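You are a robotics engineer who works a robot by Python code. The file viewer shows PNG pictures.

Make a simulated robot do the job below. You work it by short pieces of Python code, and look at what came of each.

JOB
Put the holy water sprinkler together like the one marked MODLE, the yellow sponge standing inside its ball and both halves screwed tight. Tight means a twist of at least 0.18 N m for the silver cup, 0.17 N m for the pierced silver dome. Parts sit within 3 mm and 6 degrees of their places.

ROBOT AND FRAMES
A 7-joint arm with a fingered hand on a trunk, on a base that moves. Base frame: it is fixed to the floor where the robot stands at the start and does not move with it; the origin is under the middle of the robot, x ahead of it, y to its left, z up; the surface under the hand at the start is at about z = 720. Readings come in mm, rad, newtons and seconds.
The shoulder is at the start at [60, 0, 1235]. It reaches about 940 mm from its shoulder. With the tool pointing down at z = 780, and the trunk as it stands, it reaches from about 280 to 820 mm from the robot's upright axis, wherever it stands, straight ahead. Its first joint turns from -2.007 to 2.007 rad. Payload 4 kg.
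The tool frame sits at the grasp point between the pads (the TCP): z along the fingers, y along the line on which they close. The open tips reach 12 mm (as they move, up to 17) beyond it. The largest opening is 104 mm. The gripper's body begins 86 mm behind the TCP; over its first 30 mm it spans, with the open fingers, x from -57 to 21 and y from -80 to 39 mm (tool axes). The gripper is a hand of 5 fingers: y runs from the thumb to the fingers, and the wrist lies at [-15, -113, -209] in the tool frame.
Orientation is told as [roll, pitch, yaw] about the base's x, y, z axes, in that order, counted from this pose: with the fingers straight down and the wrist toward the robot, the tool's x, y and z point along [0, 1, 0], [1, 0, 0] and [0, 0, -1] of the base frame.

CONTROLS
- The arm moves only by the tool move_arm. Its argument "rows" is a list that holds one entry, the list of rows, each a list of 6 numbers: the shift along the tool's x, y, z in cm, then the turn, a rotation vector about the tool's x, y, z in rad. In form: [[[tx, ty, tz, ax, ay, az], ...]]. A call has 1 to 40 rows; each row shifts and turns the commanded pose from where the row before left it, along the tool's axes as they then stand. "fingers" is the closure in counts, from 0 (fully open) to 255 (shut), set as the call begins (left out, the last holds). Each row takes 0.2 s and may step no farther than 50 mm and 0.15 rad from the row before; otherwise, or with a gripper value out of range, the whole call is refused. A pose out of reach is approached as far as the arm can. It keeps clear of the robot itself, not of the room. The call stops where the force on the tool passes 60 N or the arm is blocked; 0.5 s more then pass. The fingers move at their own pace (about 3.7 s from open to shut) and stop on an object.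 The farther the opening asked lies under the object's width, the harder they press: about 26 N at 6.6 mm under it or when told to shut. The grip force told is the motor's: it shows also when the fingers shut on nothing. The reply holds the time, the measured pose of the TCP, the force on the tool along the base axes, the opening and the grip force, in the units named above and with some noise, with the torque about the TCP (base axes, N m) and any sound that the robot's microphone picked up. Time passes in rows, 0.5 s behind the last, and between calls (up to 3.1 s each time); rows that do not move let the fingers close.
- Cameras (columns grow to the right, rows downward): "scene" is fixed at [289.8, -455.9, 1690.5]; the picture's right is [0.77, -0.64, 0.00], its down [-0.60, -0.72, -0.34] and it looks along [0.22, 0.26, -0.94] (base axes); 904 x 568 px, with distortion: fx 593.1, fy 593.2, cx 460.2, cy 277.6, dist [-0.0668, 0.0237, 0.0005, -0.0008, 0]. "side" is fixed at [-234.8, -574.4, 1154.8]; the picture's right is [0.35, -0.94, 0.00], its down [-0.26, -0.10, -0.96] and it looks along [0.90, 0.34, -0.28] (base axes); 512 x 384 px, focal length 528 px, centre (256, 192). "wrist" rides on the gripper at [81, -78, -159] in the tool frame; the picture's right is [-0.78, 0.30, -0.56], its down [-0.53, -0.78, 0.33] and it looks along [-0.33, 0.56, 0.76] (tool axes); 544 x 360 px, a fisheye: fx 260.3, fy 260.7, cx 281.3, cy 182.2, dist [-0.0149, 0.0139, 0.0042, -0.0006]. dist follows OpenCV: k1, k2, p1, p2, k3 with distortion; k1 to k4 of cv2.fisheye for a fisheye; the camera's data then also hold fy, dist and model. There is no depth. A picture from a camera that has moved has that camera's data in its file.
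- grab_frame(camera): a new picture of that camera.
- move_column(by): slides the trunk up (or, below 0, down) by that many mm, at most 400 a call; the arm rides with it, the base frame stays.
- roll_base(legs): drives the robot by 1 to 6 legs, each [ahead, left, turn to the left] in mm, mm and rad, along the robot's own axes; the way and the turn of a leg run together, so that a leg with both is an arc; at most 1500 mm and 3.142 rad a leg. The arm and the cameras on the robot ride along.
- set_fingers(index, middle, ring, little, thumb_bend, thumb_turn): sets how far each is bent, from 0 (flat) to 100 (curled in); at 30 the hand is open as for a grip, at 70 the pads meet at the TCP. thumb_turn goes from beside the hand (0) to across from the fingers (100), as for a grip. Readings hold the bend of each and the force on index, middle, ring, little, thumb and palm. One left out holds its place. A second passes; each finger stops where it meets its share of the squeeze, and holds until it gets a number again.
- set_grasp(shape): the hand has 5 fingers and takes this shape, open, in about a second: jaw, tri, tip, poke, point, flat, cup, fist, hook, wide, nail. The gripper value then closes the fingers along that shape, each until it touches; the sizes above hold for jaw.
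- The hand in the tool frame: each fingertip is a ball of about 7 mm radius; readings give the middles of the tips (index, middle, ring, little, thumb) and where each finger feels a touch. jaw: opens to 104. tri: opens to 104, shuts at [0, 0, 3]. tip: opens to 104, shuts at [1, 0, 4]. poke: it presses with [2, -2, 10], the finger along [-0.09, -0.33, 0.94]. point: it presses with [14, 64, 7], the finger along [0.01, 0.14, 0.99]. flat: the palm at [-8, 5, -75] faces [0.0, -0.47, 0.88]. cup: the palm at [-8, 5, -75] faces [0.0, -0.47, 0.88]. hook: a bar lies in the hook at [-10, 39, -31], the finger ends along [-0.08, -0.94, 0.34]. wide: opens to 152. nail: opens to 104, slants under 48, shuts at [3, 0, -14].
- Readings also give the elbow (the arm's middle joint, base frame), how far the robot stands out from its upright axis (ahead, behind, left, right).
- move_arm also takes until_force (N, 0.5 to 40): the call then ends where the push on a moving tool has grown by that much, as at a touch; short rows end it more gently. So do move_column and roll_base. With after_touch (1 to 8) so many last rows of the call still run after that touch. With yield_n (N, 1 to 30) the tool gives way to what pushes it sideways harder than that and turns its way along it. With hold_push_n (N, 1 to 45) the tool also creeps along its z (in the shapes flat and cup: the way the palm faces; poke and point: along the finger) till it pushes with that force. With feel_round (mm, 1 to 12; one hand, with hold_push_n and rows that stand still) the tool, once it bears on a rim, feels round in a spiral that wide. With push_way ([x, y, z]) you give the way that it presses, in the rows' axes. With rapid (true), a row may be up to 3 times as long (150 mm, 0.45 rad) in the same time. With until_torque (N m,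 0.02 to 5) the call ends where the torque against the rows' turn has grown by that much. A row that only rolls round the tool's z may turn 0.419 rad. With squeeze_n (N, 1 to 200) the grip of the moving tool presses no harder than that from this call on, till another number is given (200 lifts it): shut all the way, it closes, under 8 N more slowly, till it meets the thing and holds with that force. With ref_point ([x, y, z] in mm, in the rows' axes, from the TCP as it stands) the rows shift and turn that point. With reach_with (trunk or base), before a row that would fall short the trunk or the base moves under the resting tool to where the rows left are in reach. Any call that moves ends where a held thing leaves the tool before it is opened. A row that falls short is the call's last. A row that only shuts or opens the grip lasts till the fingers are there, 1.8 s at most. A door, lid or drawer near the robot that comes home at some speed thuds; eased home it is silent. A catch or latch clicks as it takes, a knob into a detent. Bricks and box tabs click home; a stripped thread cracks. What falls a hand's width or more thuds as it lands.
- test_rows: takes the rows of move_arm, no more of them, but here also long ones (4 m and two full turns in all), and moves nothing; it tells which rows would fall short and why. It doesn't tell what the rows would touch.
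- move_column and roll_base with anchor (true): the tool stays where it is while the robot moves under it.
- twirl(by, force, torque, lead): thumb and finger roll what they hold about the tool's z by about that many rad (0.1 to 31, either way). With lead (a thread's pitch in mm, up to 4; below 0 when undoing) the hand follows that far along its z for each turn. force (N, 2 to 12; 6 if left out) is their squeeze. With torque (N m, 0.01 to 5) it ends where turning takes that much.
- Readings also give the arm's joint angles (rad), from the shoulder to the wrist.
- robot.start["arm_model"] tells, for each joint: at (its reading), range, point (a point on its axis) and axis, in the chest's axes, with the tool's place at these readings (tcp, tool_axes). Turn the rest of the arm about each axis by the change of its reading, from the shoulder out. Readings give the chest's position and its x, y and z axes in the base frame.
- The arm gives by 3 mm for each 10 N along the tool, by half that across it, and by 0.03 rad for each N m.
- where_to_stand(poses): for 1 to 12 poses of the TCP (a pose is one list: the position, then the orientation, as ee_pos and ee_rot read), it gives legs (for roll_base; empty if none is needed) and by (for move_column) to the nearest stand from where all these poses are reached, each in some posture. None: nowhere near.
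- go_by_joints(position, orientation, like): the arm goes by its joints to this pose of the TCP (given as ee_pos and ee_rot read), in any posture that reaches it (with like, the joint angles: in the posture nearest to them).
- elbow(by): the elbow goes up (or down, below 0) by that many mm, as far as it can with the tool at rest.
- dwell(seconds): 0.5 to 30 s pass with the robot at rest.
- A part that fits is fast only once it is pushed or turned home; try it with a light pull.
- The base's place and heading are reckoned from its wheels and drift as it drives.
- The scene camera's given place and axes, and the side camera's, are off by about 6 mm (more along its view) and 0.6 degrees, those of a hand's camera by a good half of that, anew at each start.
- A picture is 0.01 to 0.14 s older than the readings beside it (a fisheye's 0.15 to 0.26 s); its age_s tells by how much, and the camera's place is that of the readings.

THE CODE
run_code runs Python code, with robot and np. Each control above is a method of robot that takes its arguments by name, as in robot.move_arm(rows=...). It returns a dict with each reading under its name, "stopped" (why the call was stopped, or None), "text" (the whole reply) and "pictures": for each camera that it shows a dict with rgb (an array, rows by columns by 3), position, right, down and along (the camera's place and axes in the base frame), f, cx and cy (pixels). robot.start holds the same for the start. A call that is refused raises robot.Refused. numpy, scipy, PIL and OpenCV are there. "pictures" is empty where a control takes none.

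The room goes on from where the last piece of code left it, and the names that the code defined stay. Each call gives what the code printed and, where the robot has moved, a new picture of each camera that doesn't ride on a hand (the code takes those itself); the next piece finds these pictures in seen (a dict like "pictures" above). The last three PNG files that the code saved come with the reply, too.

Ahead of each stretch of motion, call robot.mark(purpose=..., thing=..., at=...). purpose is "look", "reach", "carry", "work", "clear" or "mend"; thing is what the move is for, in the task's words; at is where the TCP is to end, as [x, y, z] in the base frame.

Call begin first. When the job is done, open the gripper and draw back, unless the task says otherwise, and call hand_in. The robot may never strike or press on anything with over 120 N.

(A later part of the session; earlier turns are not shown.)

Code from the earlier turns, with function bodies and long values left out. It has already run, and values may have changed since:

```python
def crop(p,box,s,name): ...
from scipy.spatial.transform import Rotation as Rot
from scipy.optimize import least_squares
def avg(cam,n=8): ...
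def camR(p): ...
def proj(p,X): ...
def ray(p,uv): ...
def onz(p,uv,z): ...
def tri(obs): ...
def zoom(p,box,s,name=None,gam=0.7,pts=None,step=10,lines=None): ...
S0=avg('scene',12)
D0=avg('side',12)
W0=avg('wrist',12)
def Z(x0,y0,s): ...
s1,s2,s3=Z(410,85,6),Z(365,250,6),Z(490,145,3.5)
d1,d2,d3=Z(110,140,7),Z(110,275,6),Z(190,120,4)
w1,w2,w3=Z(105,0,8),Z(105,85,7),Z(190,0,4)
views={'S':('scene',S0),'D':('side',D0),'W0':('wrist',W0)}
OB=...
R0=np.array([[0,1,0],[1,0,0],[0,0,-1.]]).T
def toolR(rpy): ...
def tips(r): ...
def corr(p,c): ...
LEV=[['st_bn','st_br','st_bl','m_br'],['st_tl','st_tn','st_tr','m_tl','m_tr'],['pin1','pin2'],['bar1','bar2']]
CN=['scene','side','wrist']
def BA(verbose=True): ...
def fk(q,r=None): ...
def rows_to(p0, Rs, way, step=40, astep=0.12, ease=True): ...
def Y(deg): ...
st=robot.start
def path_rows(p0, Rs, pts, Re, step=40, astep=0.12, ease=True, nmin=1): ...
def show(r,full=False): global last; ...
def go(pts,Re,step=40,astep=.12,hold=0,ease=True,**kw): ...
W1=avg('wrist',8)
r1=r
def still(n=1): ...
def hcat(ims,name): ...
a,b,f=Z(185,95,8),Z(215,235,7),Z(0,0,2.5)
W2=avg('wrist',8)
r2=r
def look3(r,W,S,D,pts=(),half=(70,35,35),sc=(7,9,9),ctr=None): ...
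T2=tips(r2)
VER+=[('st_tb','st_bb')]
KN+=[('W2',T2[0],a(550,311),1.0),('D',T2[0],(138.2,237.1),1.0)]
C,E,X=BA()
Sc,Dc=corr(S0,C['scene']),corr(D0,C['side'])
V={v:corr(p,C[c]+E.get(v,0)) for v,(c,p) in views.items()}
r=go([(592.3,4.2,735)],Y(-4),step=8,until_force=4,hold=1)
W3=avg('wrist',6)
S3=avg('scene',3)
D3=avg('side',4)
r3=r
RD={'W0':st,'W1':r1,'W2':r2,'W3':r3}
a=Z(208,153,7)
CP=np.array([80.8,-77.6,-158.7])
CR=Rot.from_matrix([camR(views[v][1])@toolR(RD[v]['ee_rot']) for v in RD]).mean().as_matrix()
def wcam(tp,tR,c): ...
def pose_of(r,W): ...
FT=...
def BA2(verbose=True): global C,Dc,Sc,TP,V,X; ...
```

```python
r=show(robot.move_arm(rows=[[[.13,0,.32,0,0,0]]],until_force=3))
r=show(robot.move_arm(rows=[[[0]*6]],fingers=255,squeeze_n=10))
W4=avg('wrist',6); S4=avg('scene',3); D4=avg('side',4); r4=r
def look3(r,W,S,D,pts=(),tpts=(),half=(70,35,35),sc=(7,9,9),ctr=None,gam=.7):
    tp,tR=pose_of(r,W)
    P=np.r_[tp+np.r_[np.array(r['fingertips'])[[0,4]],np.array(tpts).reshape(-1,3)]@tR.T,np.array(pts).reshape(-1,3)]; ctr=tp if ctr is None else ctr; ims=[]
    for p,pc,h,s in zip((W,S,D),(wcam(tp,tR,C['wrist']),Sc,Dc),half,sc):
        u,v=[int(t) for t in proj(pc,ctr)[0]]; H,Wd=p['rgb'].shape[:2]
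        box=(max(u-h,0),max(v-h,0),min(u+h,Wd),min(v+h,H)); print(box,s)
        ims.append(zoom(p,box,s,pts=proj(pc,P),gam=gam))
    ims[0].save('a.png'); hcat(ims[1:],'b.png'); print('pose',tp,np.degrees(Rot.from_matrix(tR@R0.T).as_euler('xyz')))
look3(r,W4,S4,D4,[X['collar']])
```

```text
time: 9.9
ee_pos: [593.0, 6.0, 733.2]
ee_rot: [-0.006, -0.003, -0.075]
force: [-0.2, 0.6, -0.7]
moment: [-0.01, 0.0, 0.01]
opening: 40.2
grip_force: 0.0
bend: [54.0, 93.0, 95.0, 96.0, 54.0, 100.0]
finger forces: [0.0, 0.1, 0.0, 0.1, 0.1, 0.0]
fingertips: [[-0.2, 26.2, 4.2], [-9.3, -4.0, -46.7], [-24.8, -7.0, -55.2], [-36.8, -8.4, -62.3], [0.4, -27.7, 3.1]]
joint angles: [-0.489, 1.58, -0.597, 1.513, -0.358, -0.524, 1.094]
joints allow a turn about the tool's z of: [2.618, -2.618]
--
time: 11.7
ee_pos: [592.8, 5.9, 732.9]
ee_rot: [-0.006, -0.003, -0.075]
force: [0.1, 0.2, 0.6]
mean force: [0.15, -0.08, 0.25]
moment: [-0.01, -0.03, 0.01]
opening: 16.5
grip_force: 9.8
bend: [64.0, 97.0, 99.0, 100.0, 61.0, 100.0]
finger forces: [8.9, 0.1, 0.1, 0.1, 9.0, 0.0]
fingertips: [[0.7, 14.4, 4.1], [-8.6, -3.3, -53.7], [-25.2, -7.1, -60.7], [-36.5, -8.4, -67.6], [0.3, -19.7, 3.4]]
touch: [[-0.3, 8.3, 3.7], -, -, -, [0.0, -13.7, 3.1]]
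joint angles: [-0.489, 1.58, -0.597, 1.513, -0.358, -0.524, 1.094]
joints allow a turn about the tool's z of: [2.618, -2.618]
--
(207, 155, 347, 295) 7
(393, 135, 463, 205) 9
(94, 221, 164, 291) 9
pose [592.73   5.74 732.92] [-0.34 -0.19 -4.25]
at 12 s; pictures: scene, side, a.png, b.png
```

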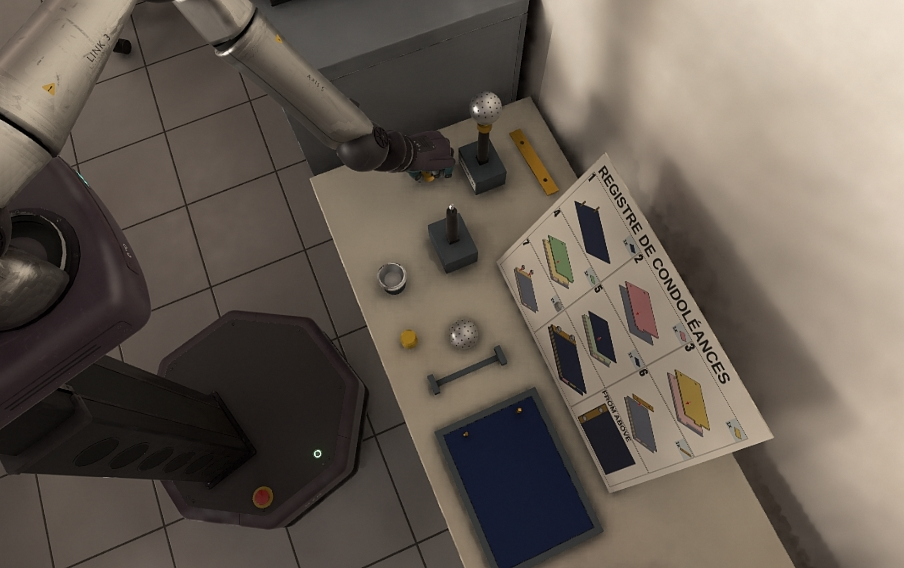

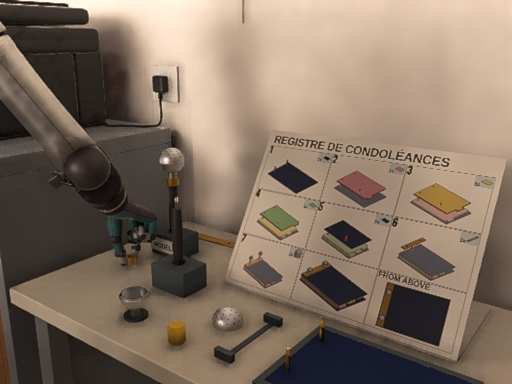

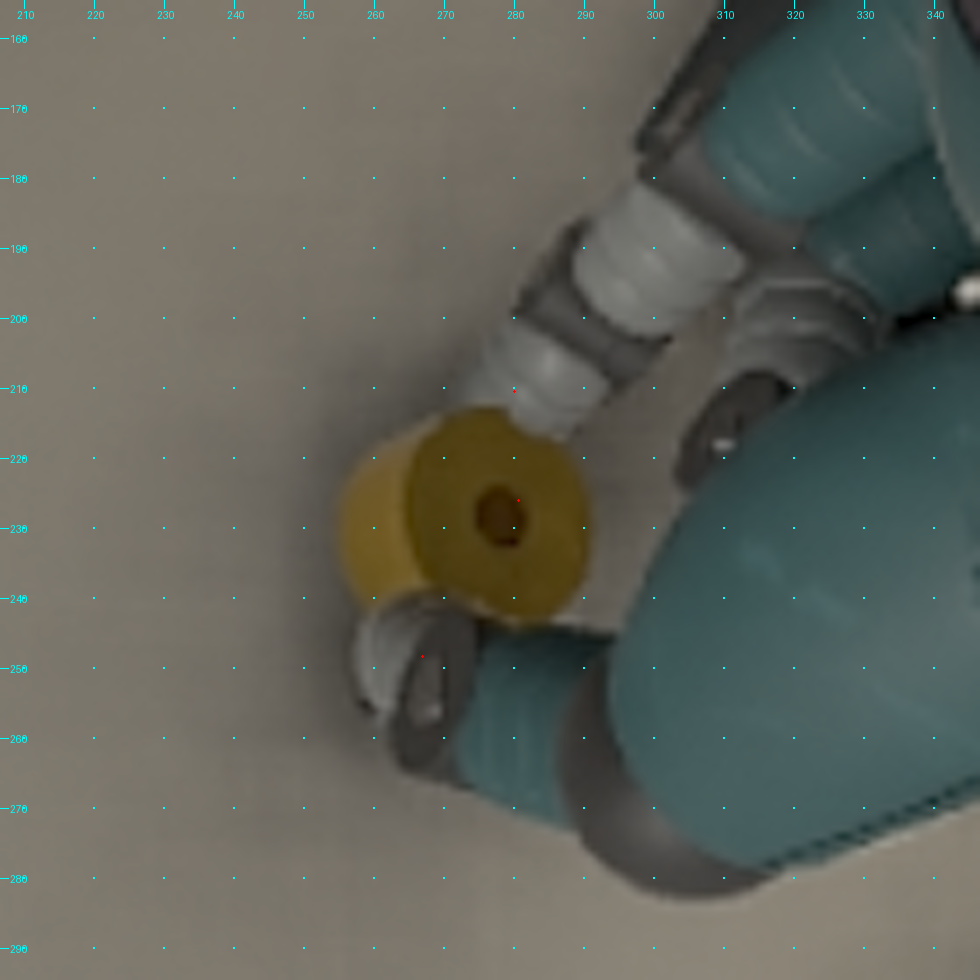

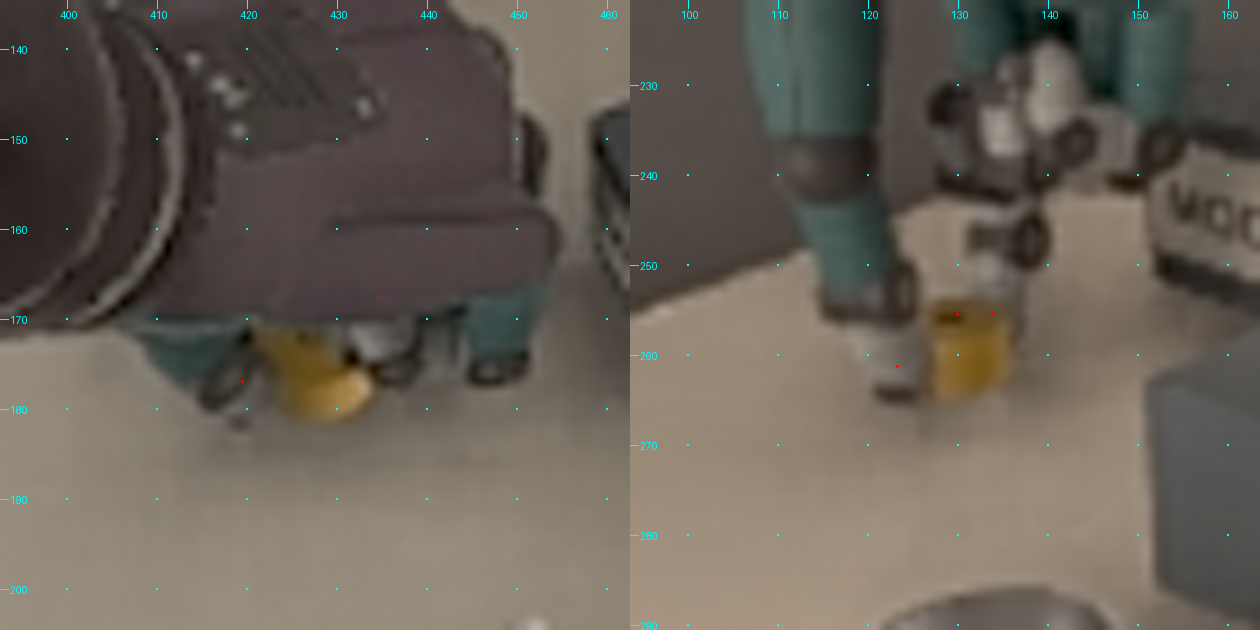

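```python
robot.mark(purpose='carry',thing='brass collar onto the handle stud',at=[534,-140,880])
r=go([(590,5,800),(555,-15,950),(534,-140,932)],Y(-4),step=35,hold=2)
W5=avg('wrist',8); S5=avg('scene',6); D5=avg('side',8); r5=r
look3(r,W5,S5,D5,[X['stud']],[(0,-2.7,-1.8),(0,-2.7,12.2)])
zoom(W5,(0,0,544,360),2.5,'c.png',step=40,pts=proj(wcam(*pose_of(r,W5),C['wrist']),np.array(list(X.values()))))
```

```text
time: 15.4
ee_pos: [536.7, -141.0, 932.3]
ee_rot: [-0.001, 0.001, -0.068]
force: [-0.3, -0.2, -0.4]
mean force: [0.0, -0.15, -0.38]
moment: [0.01, -0.01, 0.02]
opening: 16.5
grip_force: 9.7
bend: [64.0, 100.0, 100.0, 100.0, 62.0, 100.0]
finger forces: [9.0, 0.1, 0.0, 0.0, 9.1, 0.1]
fingertips: [[0.7, 14.4, 4.1], [-8.1, -2.2, -58.3], [-25.4, -4.7, -65.2], [-36.6, -4.9, -69.9], [0.3, -19.7, 3.4]]
touch: [[-0.2, 9.6, 4.8], -, -, -, [0.5, -13.9, 2.8]]
joint angles: [-0.188, 1.026, -0.705, 1.922, -0.953, -0.695, 1.094]
joints allow a turn about the tool's z of: [3.665, -5.76]
--
(207, 155, 347, 295) 7
(418, 156, 488, 226) 9
(141, 137, 211, 207) 9
pose [ 536.41 -140.9   931.71] [-0.08  0.07 -3.88]
at 15 s; pictures: scene, side, a.png, b.png, c.png
```

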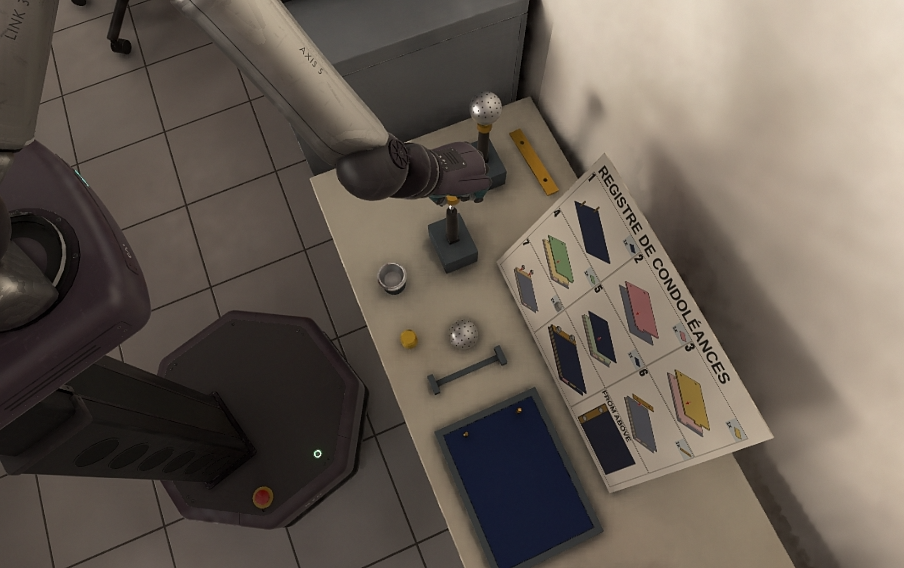

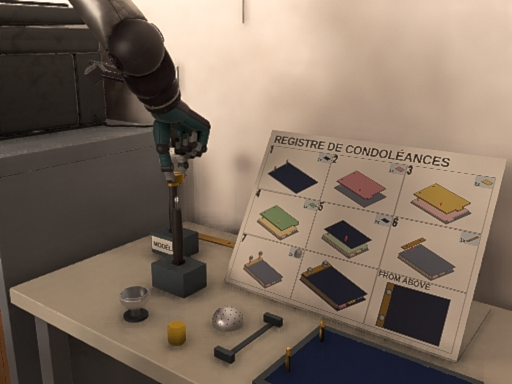

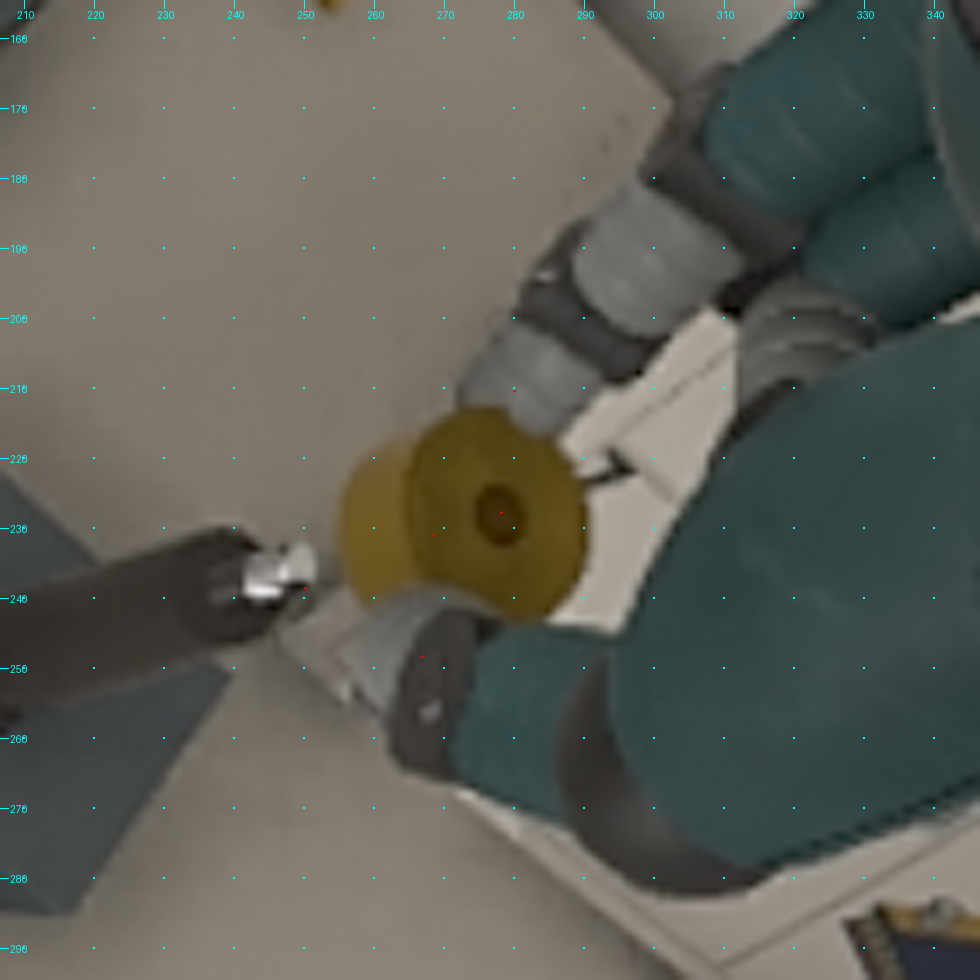

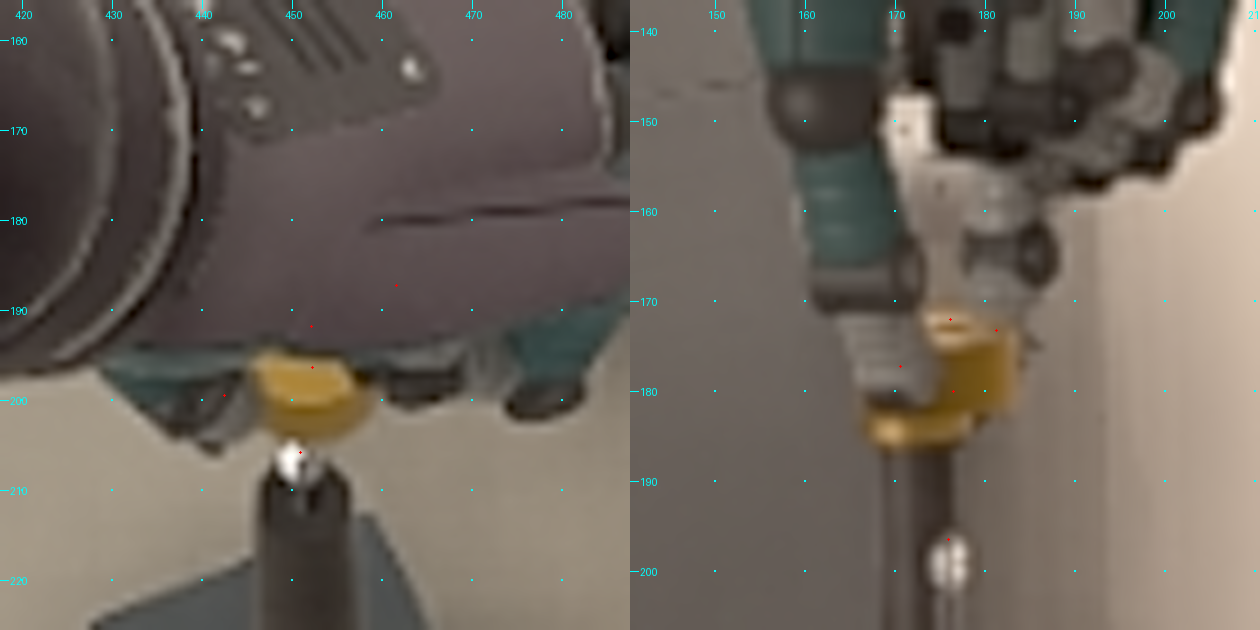

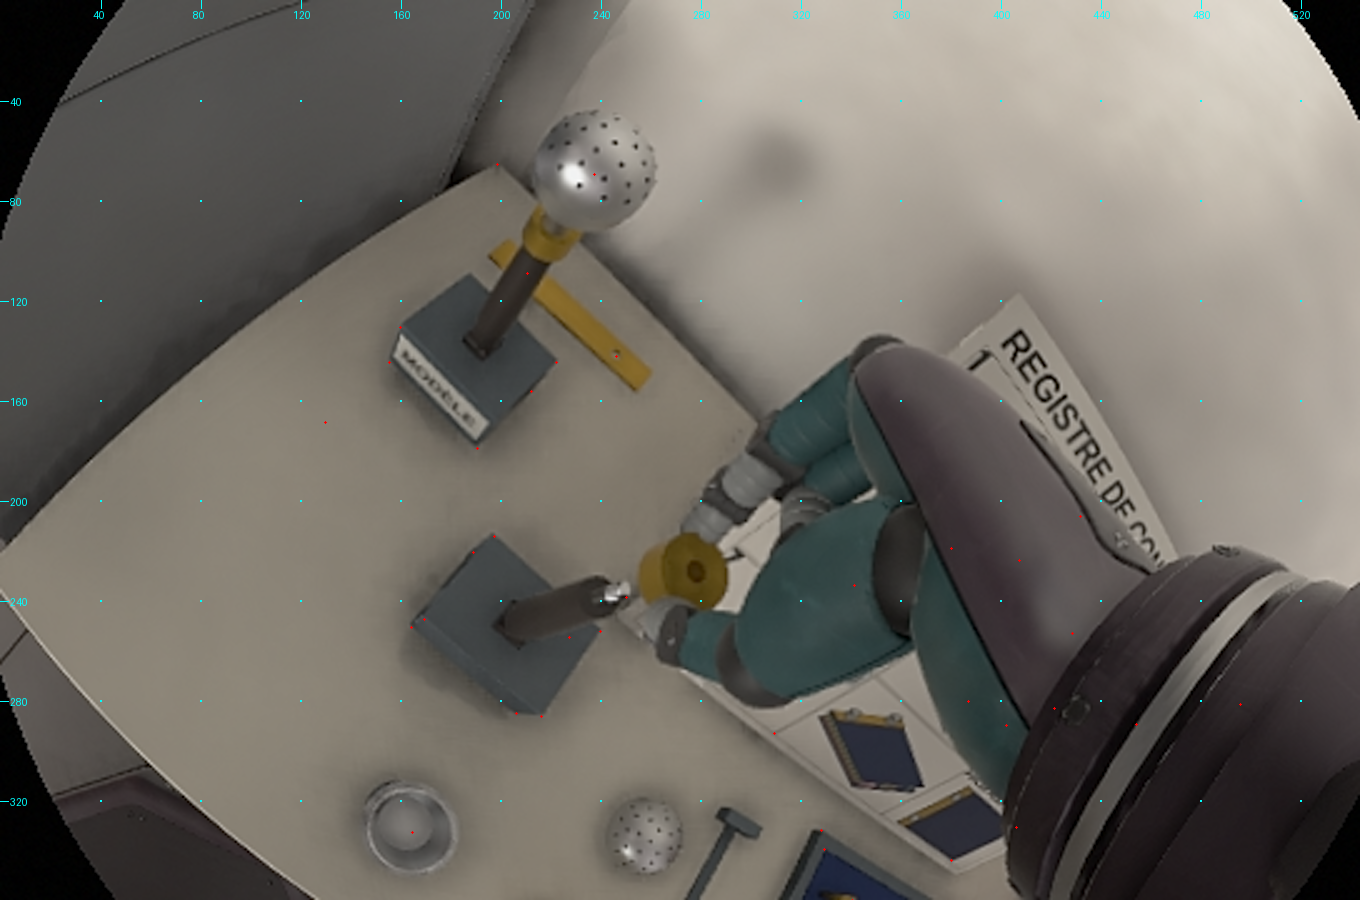

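```python
zoom(W5,(190,205,300,265),12,'a.png')
zoom(W5,(140,200,320,360),7,'b.png')
zoom(W5,(145,35,275,185),7,'c.png')
```

```text
at 15 s; pictures: a.png, b.png, c.png
```

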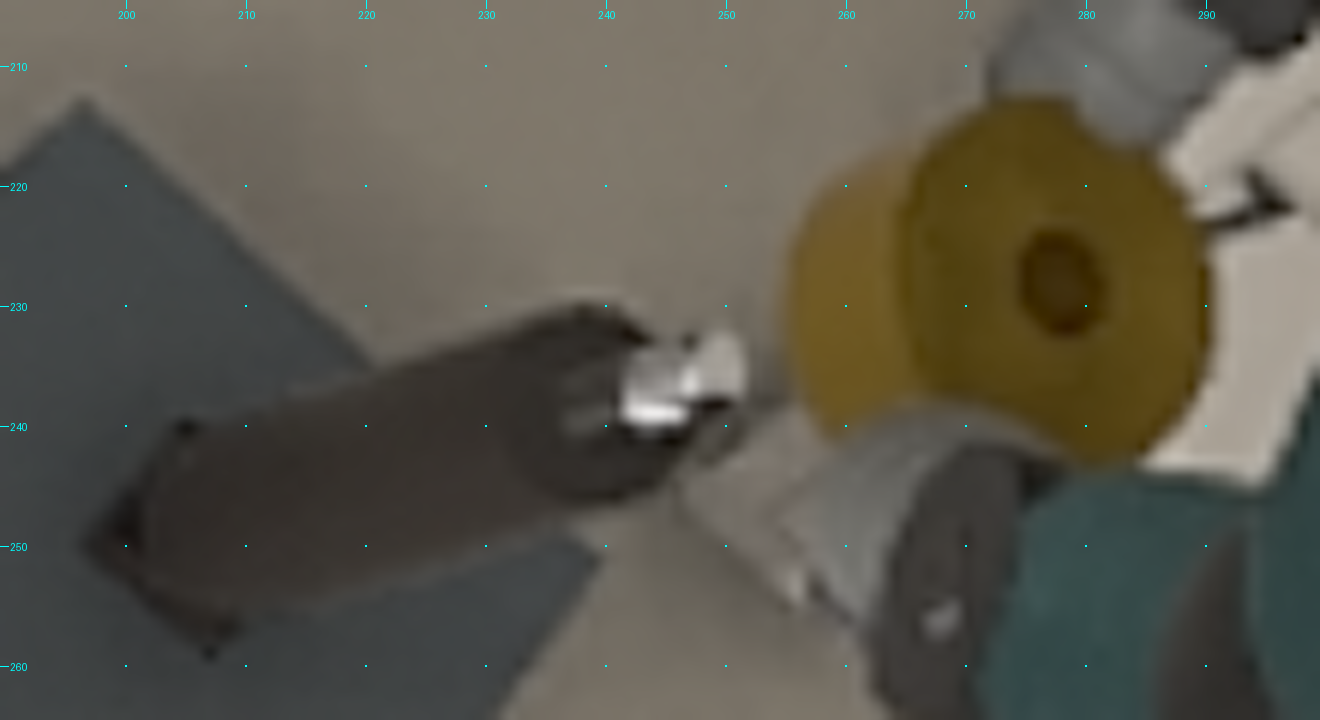

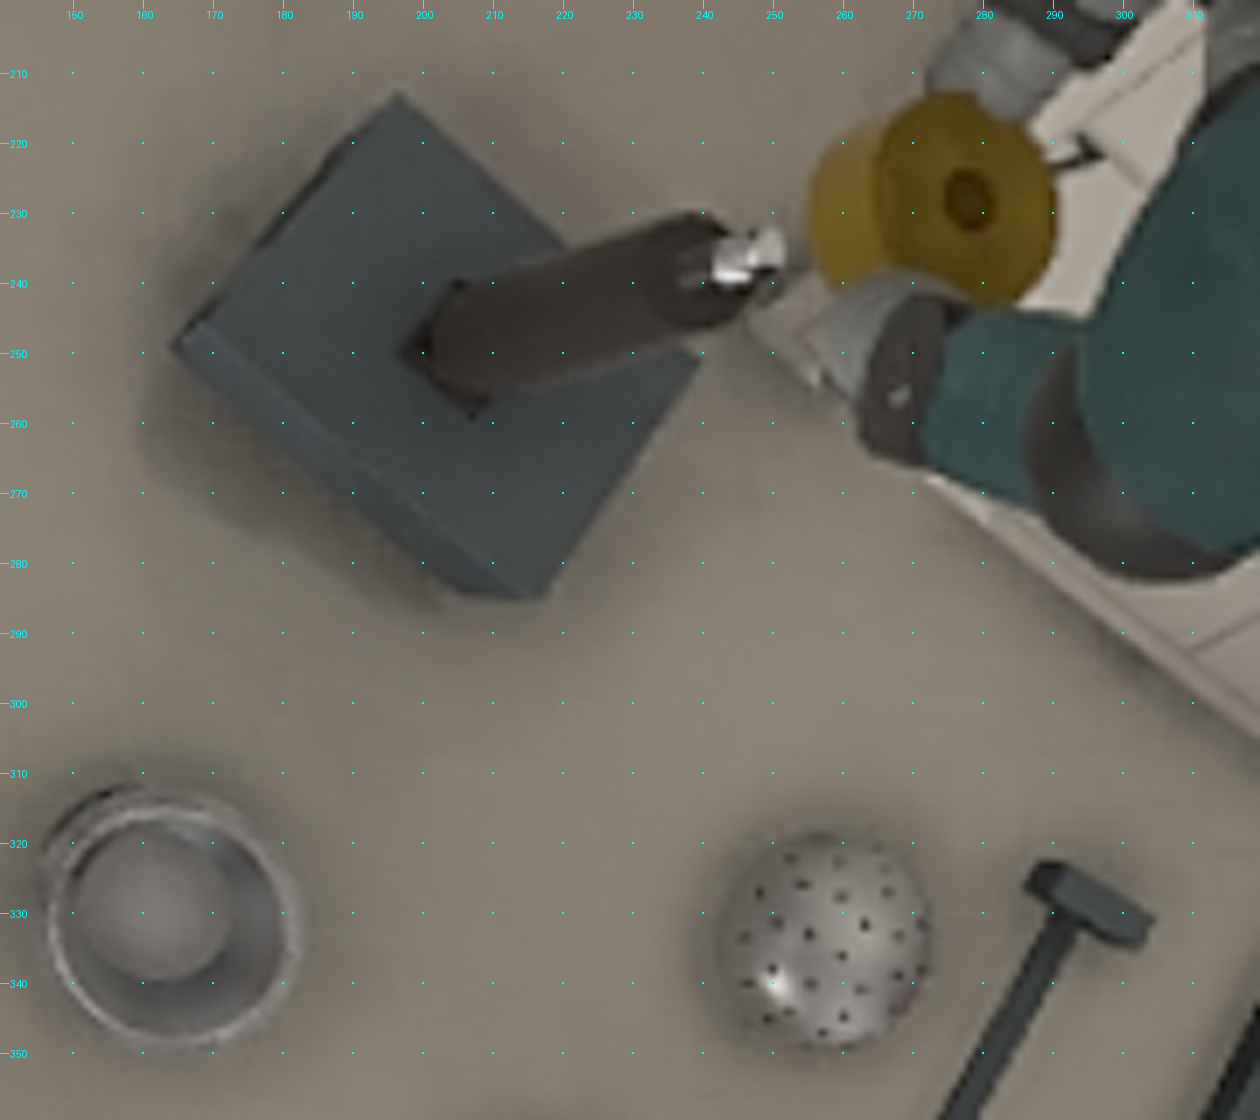

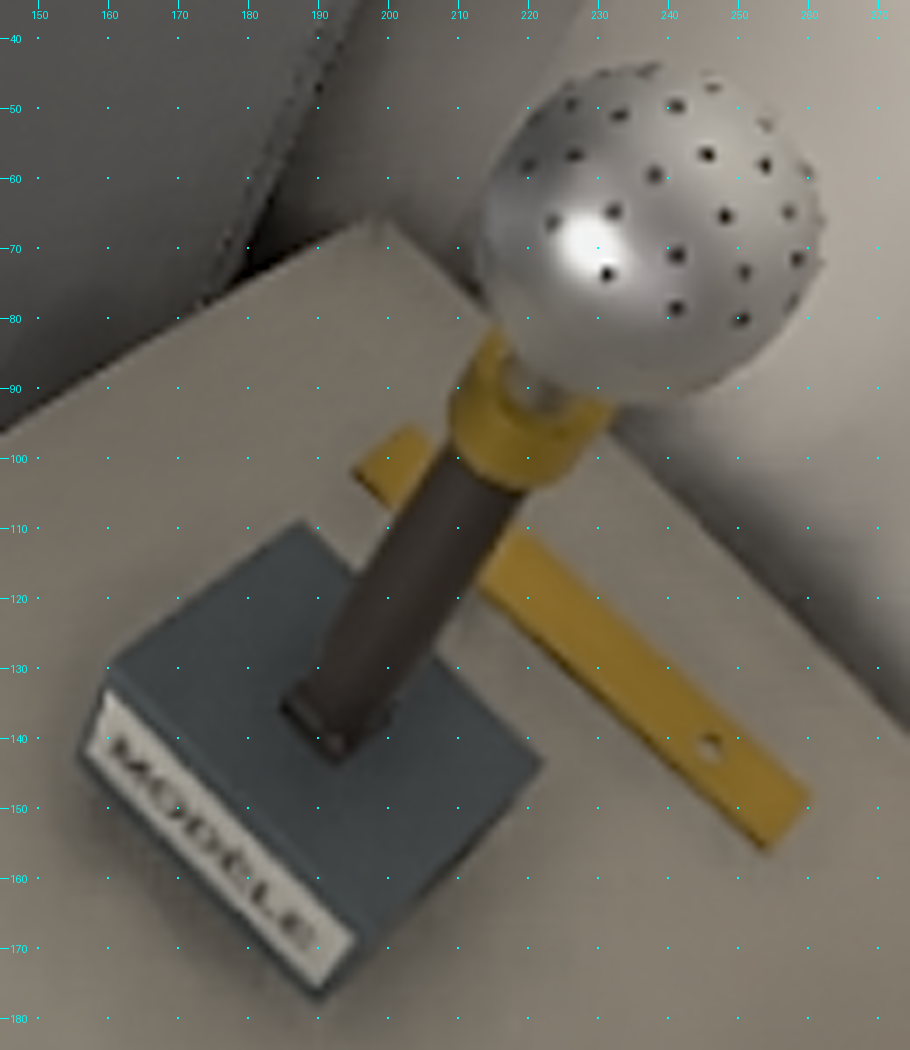

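```python
RD['W5']=r5; views['W5']=('wrist',W5)
a,b,c=Z(190,205,12),Z(140,200,7),Z(145,35,7)
for k,uv in {'stud':a(722,364),'st_tb':a(83,96),'st_tr':a(608,556),'st_bl':b(168,346),'st_tl':b(204,328),'st_tn':b(537,604),'st_bn':b(458,595),'cup':b(175,928),'ball':c(650,236),'bar2':c(711,745),'m_tr':c(545,762),'m_tl':c(105,666),'m_bl':c(75,755),'m_bn':c(318,1006),'tab_b':c(377,210)}.items(): OB[k]['W5']=uv
OB['stud']['S']=(451.5,205.3); OB['stud']['W0']=w1(668,175)
OB['htop']={'W5':a(594,402),'D':d1(468,484),'W0':w1(635,245),'S':(451.4,211)}
LEV[0]+=['m_bn']
BA2()
print(X['htop'],(X['st_tl']+X['st_tr']+X['st_tb']+X['st_tn'])/4)
for k in('stud','htop'): print(k,{v:(proj(V[v],X[k])[0]-uv).round(1) for v,uv in OB[k].items()})
tp,tR=TP['W5']; WT=wcam(np.zeros(3),np.eye(3),C['wrist'])
print('stud in tool',tR.T@(X['stud']-tp),'htop',tR.T@(X['htop']-tp))
for z in(-3,-1.8,-1): print('hole in tool',onz(WT,a(1062,283),z))
def circ(c,r,n=40): t=np.linspace(0,2*np.pi,n,endpoint=False); return np.array(c)+np.c_[r*np.cos(t),r*np.sin(t),0*t]
h=onz(WT,a(1062,283),-1.8)
pts=np.r_[proj(WT,circ(h,12)),proj(WT,circ(h,3.4,16)),proj(WT,circ(h+[0,0,14],12)),proj(V['W5'],circ(X['stud'],3,12)),proj(V['W5'],circ(X['htop'],8,24))]
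zoom(W5,(190,205,300,265),12,'a.png',pts=pts)
```

```text
rms 0.6992861089919418
scene [ 0.93  4.22 -4.75] [0.2  0.1  0.18]
side [0.07 2.81 0.24] [ 0.01 -0.12  0.28]
wrist [-0.38  2.59 -6.31] [ 0.1  -0.04  0.49]
W0 [-0.17 -0.24 -0.16] [0.04 0.09 0.01] [ 246.23 -371.83 1007.66] [0.06 0.07 0.  ]
W1 [ 0.57  0.77 -0.56] [ 0.06 -0.09  0.07] [519.54 -12.6  958.1 ] [ 0.2  -0.2  -3.74]
W2 [-0.14  0.42  1.15] [-0.07 -0.03 -0.01] [590.74   1.22 769.09] [ 0.    0.15 -4.16]
W3 [ 0.4  -0.37  0.51] [-0. -0.  0.] [592.85   2.97 736.45] [-0.34 -0.17 -4.29]
W5 [-0.61 -0.38 -0.6 ] [-0.11  0.04 -0.02] [ 535.8  -141.28  931.1 ] [-0.18  0.1  -3.9 ]
collar [592.23   4.59 735.11]
stud [ 533.48 -138.9   890.07]
ball [671.46 -53.16 919.23]
cup [ 412.19 -125.27  763.  ]
sponge [ 370.9  -222.62  748.77]
st_bl [515.4  -92.44 721.46]
st_tl [515.43 -92.52 765.66]
[('D', [0.2, -0.2]), ('D', [0.3, -0.0]), ('D', [-0.6, -0.7]), ('D', [0.6, 0.2]), ('D', [0.0, -0.7]), ('W0', [-0.4, -0.0]), ('W0', [-0.1, -0.1]), ('W0', [-0.7, 0.2]), ('W1', [0.7, -0.0]), ('D', [-0.2, 0.5]), ('D', [0.4, -0.3]), ('S', [0.0, -0.3]), ('W2', [0.0, 0.2]), ('D', [-0.1, 0.6]), ('W3', [0.0, 0.2]), ('D', [-0.1, 1.1])]
[ 533.68 -138.42  868.24] [ 533.3  -138.43  765.73]
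stud {'S': array([ 0.1, -0.3]), 'D': array([0.1, 0.3]), 'W0': array([ 0. , -0.2]), 'W5': array([-0. ,  0.2])}
htop {'W5': array([-0.2,  0.1]), 'D': array([-0., -0.]), 'W0': array([ 0. , -0.2]), 'S': array([0.3, 0.1])}
stud in tool [ 2.34 -2.4  41.03] htop [ 2.91 -2.2  62.86]
hole in tool [ 0.61 -3.64 -3.  ]
hole in tool [-0.   -3.04 -1.8 ]
hole in tool [-0.41 -2.64 -1.  ]
at 15 s; pictures: a.png
```

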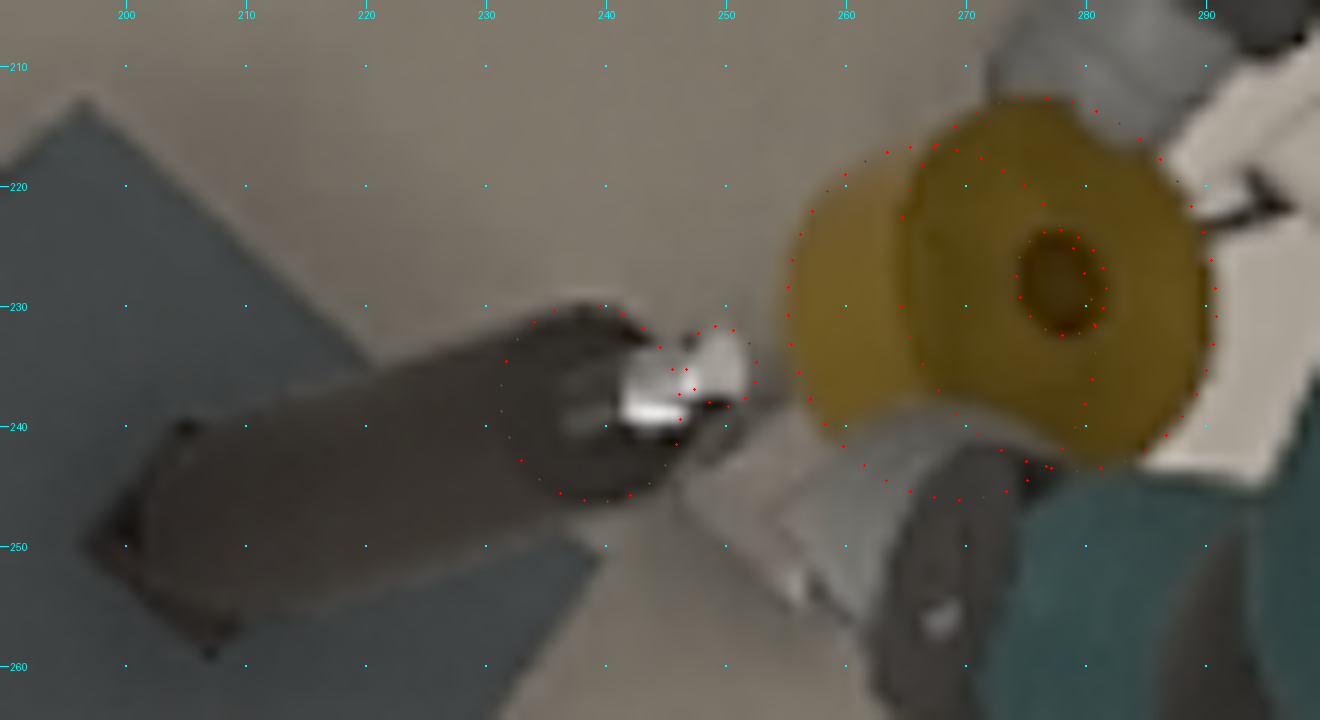

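```python
r=show(robot.move_arm(rows=[[[.12,.03,.8,0,0,0],[.12,.025,.9,0,0,0],[0,0,.5,0,0,0]]+[[0.003,0,.2,0,0,0]]*7],until_force=2.5))
W6=avg('wrist',6); S6=avg('scene',4); D6=avg('side',6); r6=r
look3(r,W6,S6,D6,[X['stud'],X['htop']],[(0,-3,-1.8),(0,-3,12.2)],half=(45,30,30),sc=(10,10,10))
```

```text
time: 18.0
ee_pos: [536.8, -138.6, 896.2]
ee_rot: [-0.001, 0.001, -0.068]
force: [0.2, 0.2, -0.9]
moment: [-0.02, 0.01, 0.04]
opening: 16.5
grip_force: 9.7
bend: [64.0, 100.0, 100.0, 100.0, 62.0, 100.0]
finger forces: [9.0, 0.0, 0.0, 0.0, 9.1, 0.0]
fingertips: [[0.7, 14.4, 4.1], [-8.1, -2.2, -58.3], [-25.4, -4.7, -65.2], [-36.6, -4.9, -69.9], [0.3, -19.7, 3.4]]
touch: [[1.1, 8.7, 4.1], -, -, -, [1.0, -13.2, 3.1]]
joint angles: [-0.176, 1.122, -0.674, 1.888, -0.846, -0.721, 1.03]
joints allow a turn about the tool's z of: [3.665, -5.76]
--
(232, 180, 322, 270) 10
(423, 171, 483, 231) 10
(146, 162, 206, 222) 10
pose [ 536.93 -138.63  896.12] [-0.08  0.06 -3.82]
at 18 s; pictures: scene, side, a.png, b.png
```

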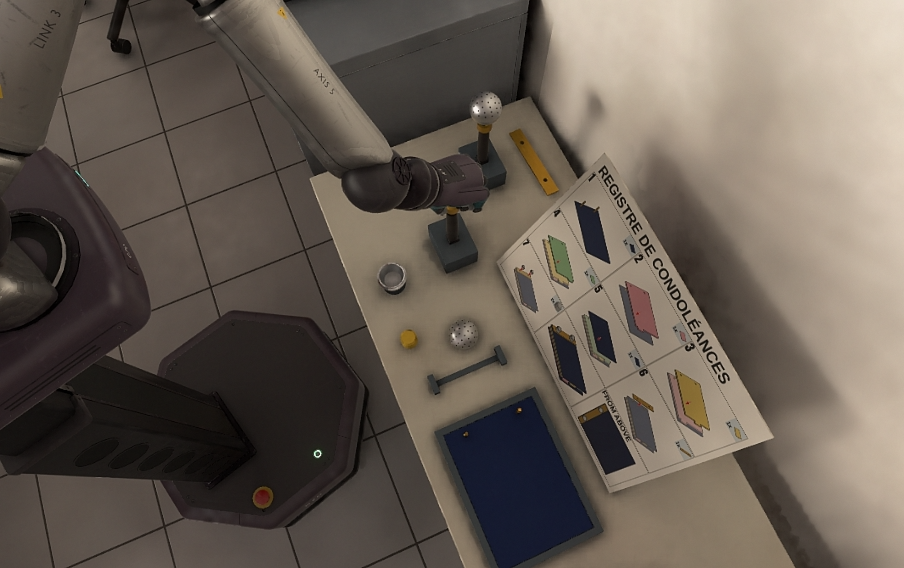

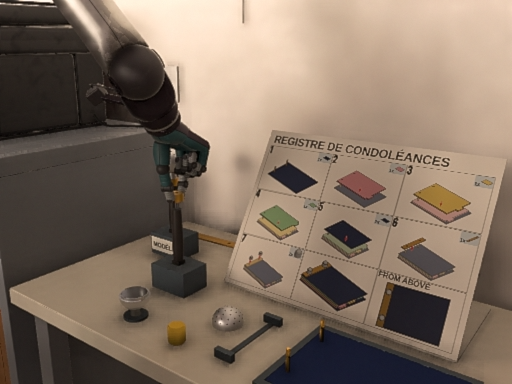

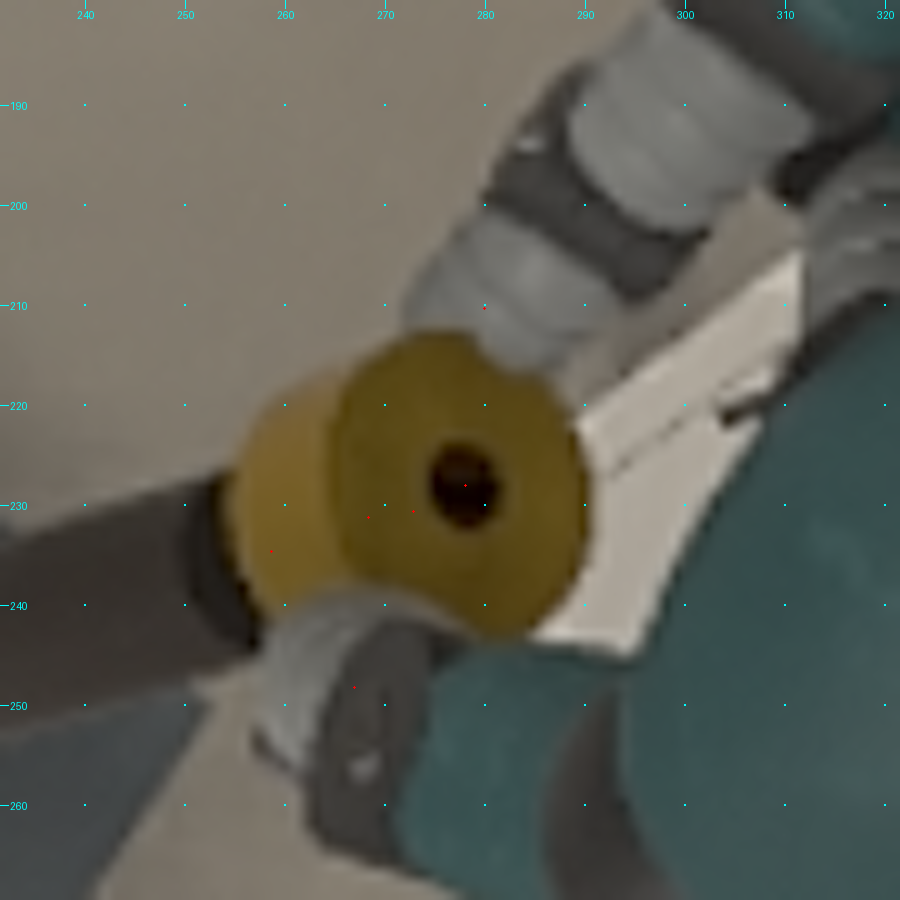

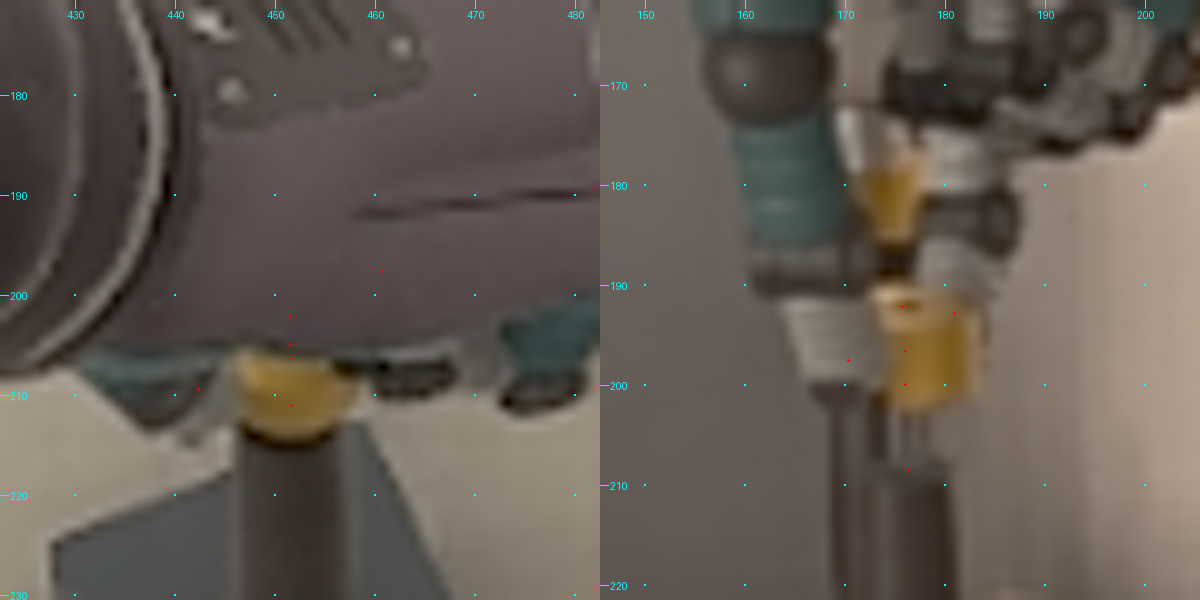

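```python
r=show(robot.move_arm(rows=[[[0,0,.4,0,0,0]]*3+[[0,0,.15,0,0,0]]*6],until_force=3))
W6=avg('wrist',6); S6=avg('scene',4); D6=avg('side',6); r6=r
look3(r,W6,S6,D6,[X['stud'],X['htop']],[(0,-3,-1.8),(0,-3,12.2)],half=(45,30,30),sc=(10,10,10))
zoom(W6,(120,260,330,360),6,'c.png')
```

```text
time: 20.1
ee_pos: [536.8, -137.9, 881.8]
ee_rot: [-0.001, 0.001, -0.068]
force: [0.4, -0.1, 0.9]
moment: [0.0, 0.0, -0.01]
opening: 16.5
grip_force: 9.5
bend: [64.0, 100.0, 100.0, 100.0, 61.0, 100.0]
finger forces: [9.2, 0.0, 0.0, 0.0, 9.3, 0.1]
fingertips: [[0.7, 14.4, 4.1], [-8.1, -2.2, -58.3], [-25.4, -4.7, -65.2], [-36.6, -4.9, -69.9], [0.3, -19.7, 3.4]]
touch: [[0.1, 9.2, 4.5], -, -, -, [1.0, -14.1, 3.1]]
joint angles: [-0.171, 1.164, -0.66, 1.871, -0.803, -0.728, 1.005]
joints allow a turn about the tool's z of: [3.665, -5.76]
stopped in row 8: the force on the tool changed by as much as was asked; the commanded pose now lies on the row's line, as far along as the tool got
--
(232, 180, 322, 270) 10
(422, 176, 482, 236) 10
(146, 171, 206, 231) 10
pose [ 536.48 -138.38  880.96] [-0.1   0.09 -3.82]
at 20 s; pictures: scene, side, a.png, b.png, c.png
```

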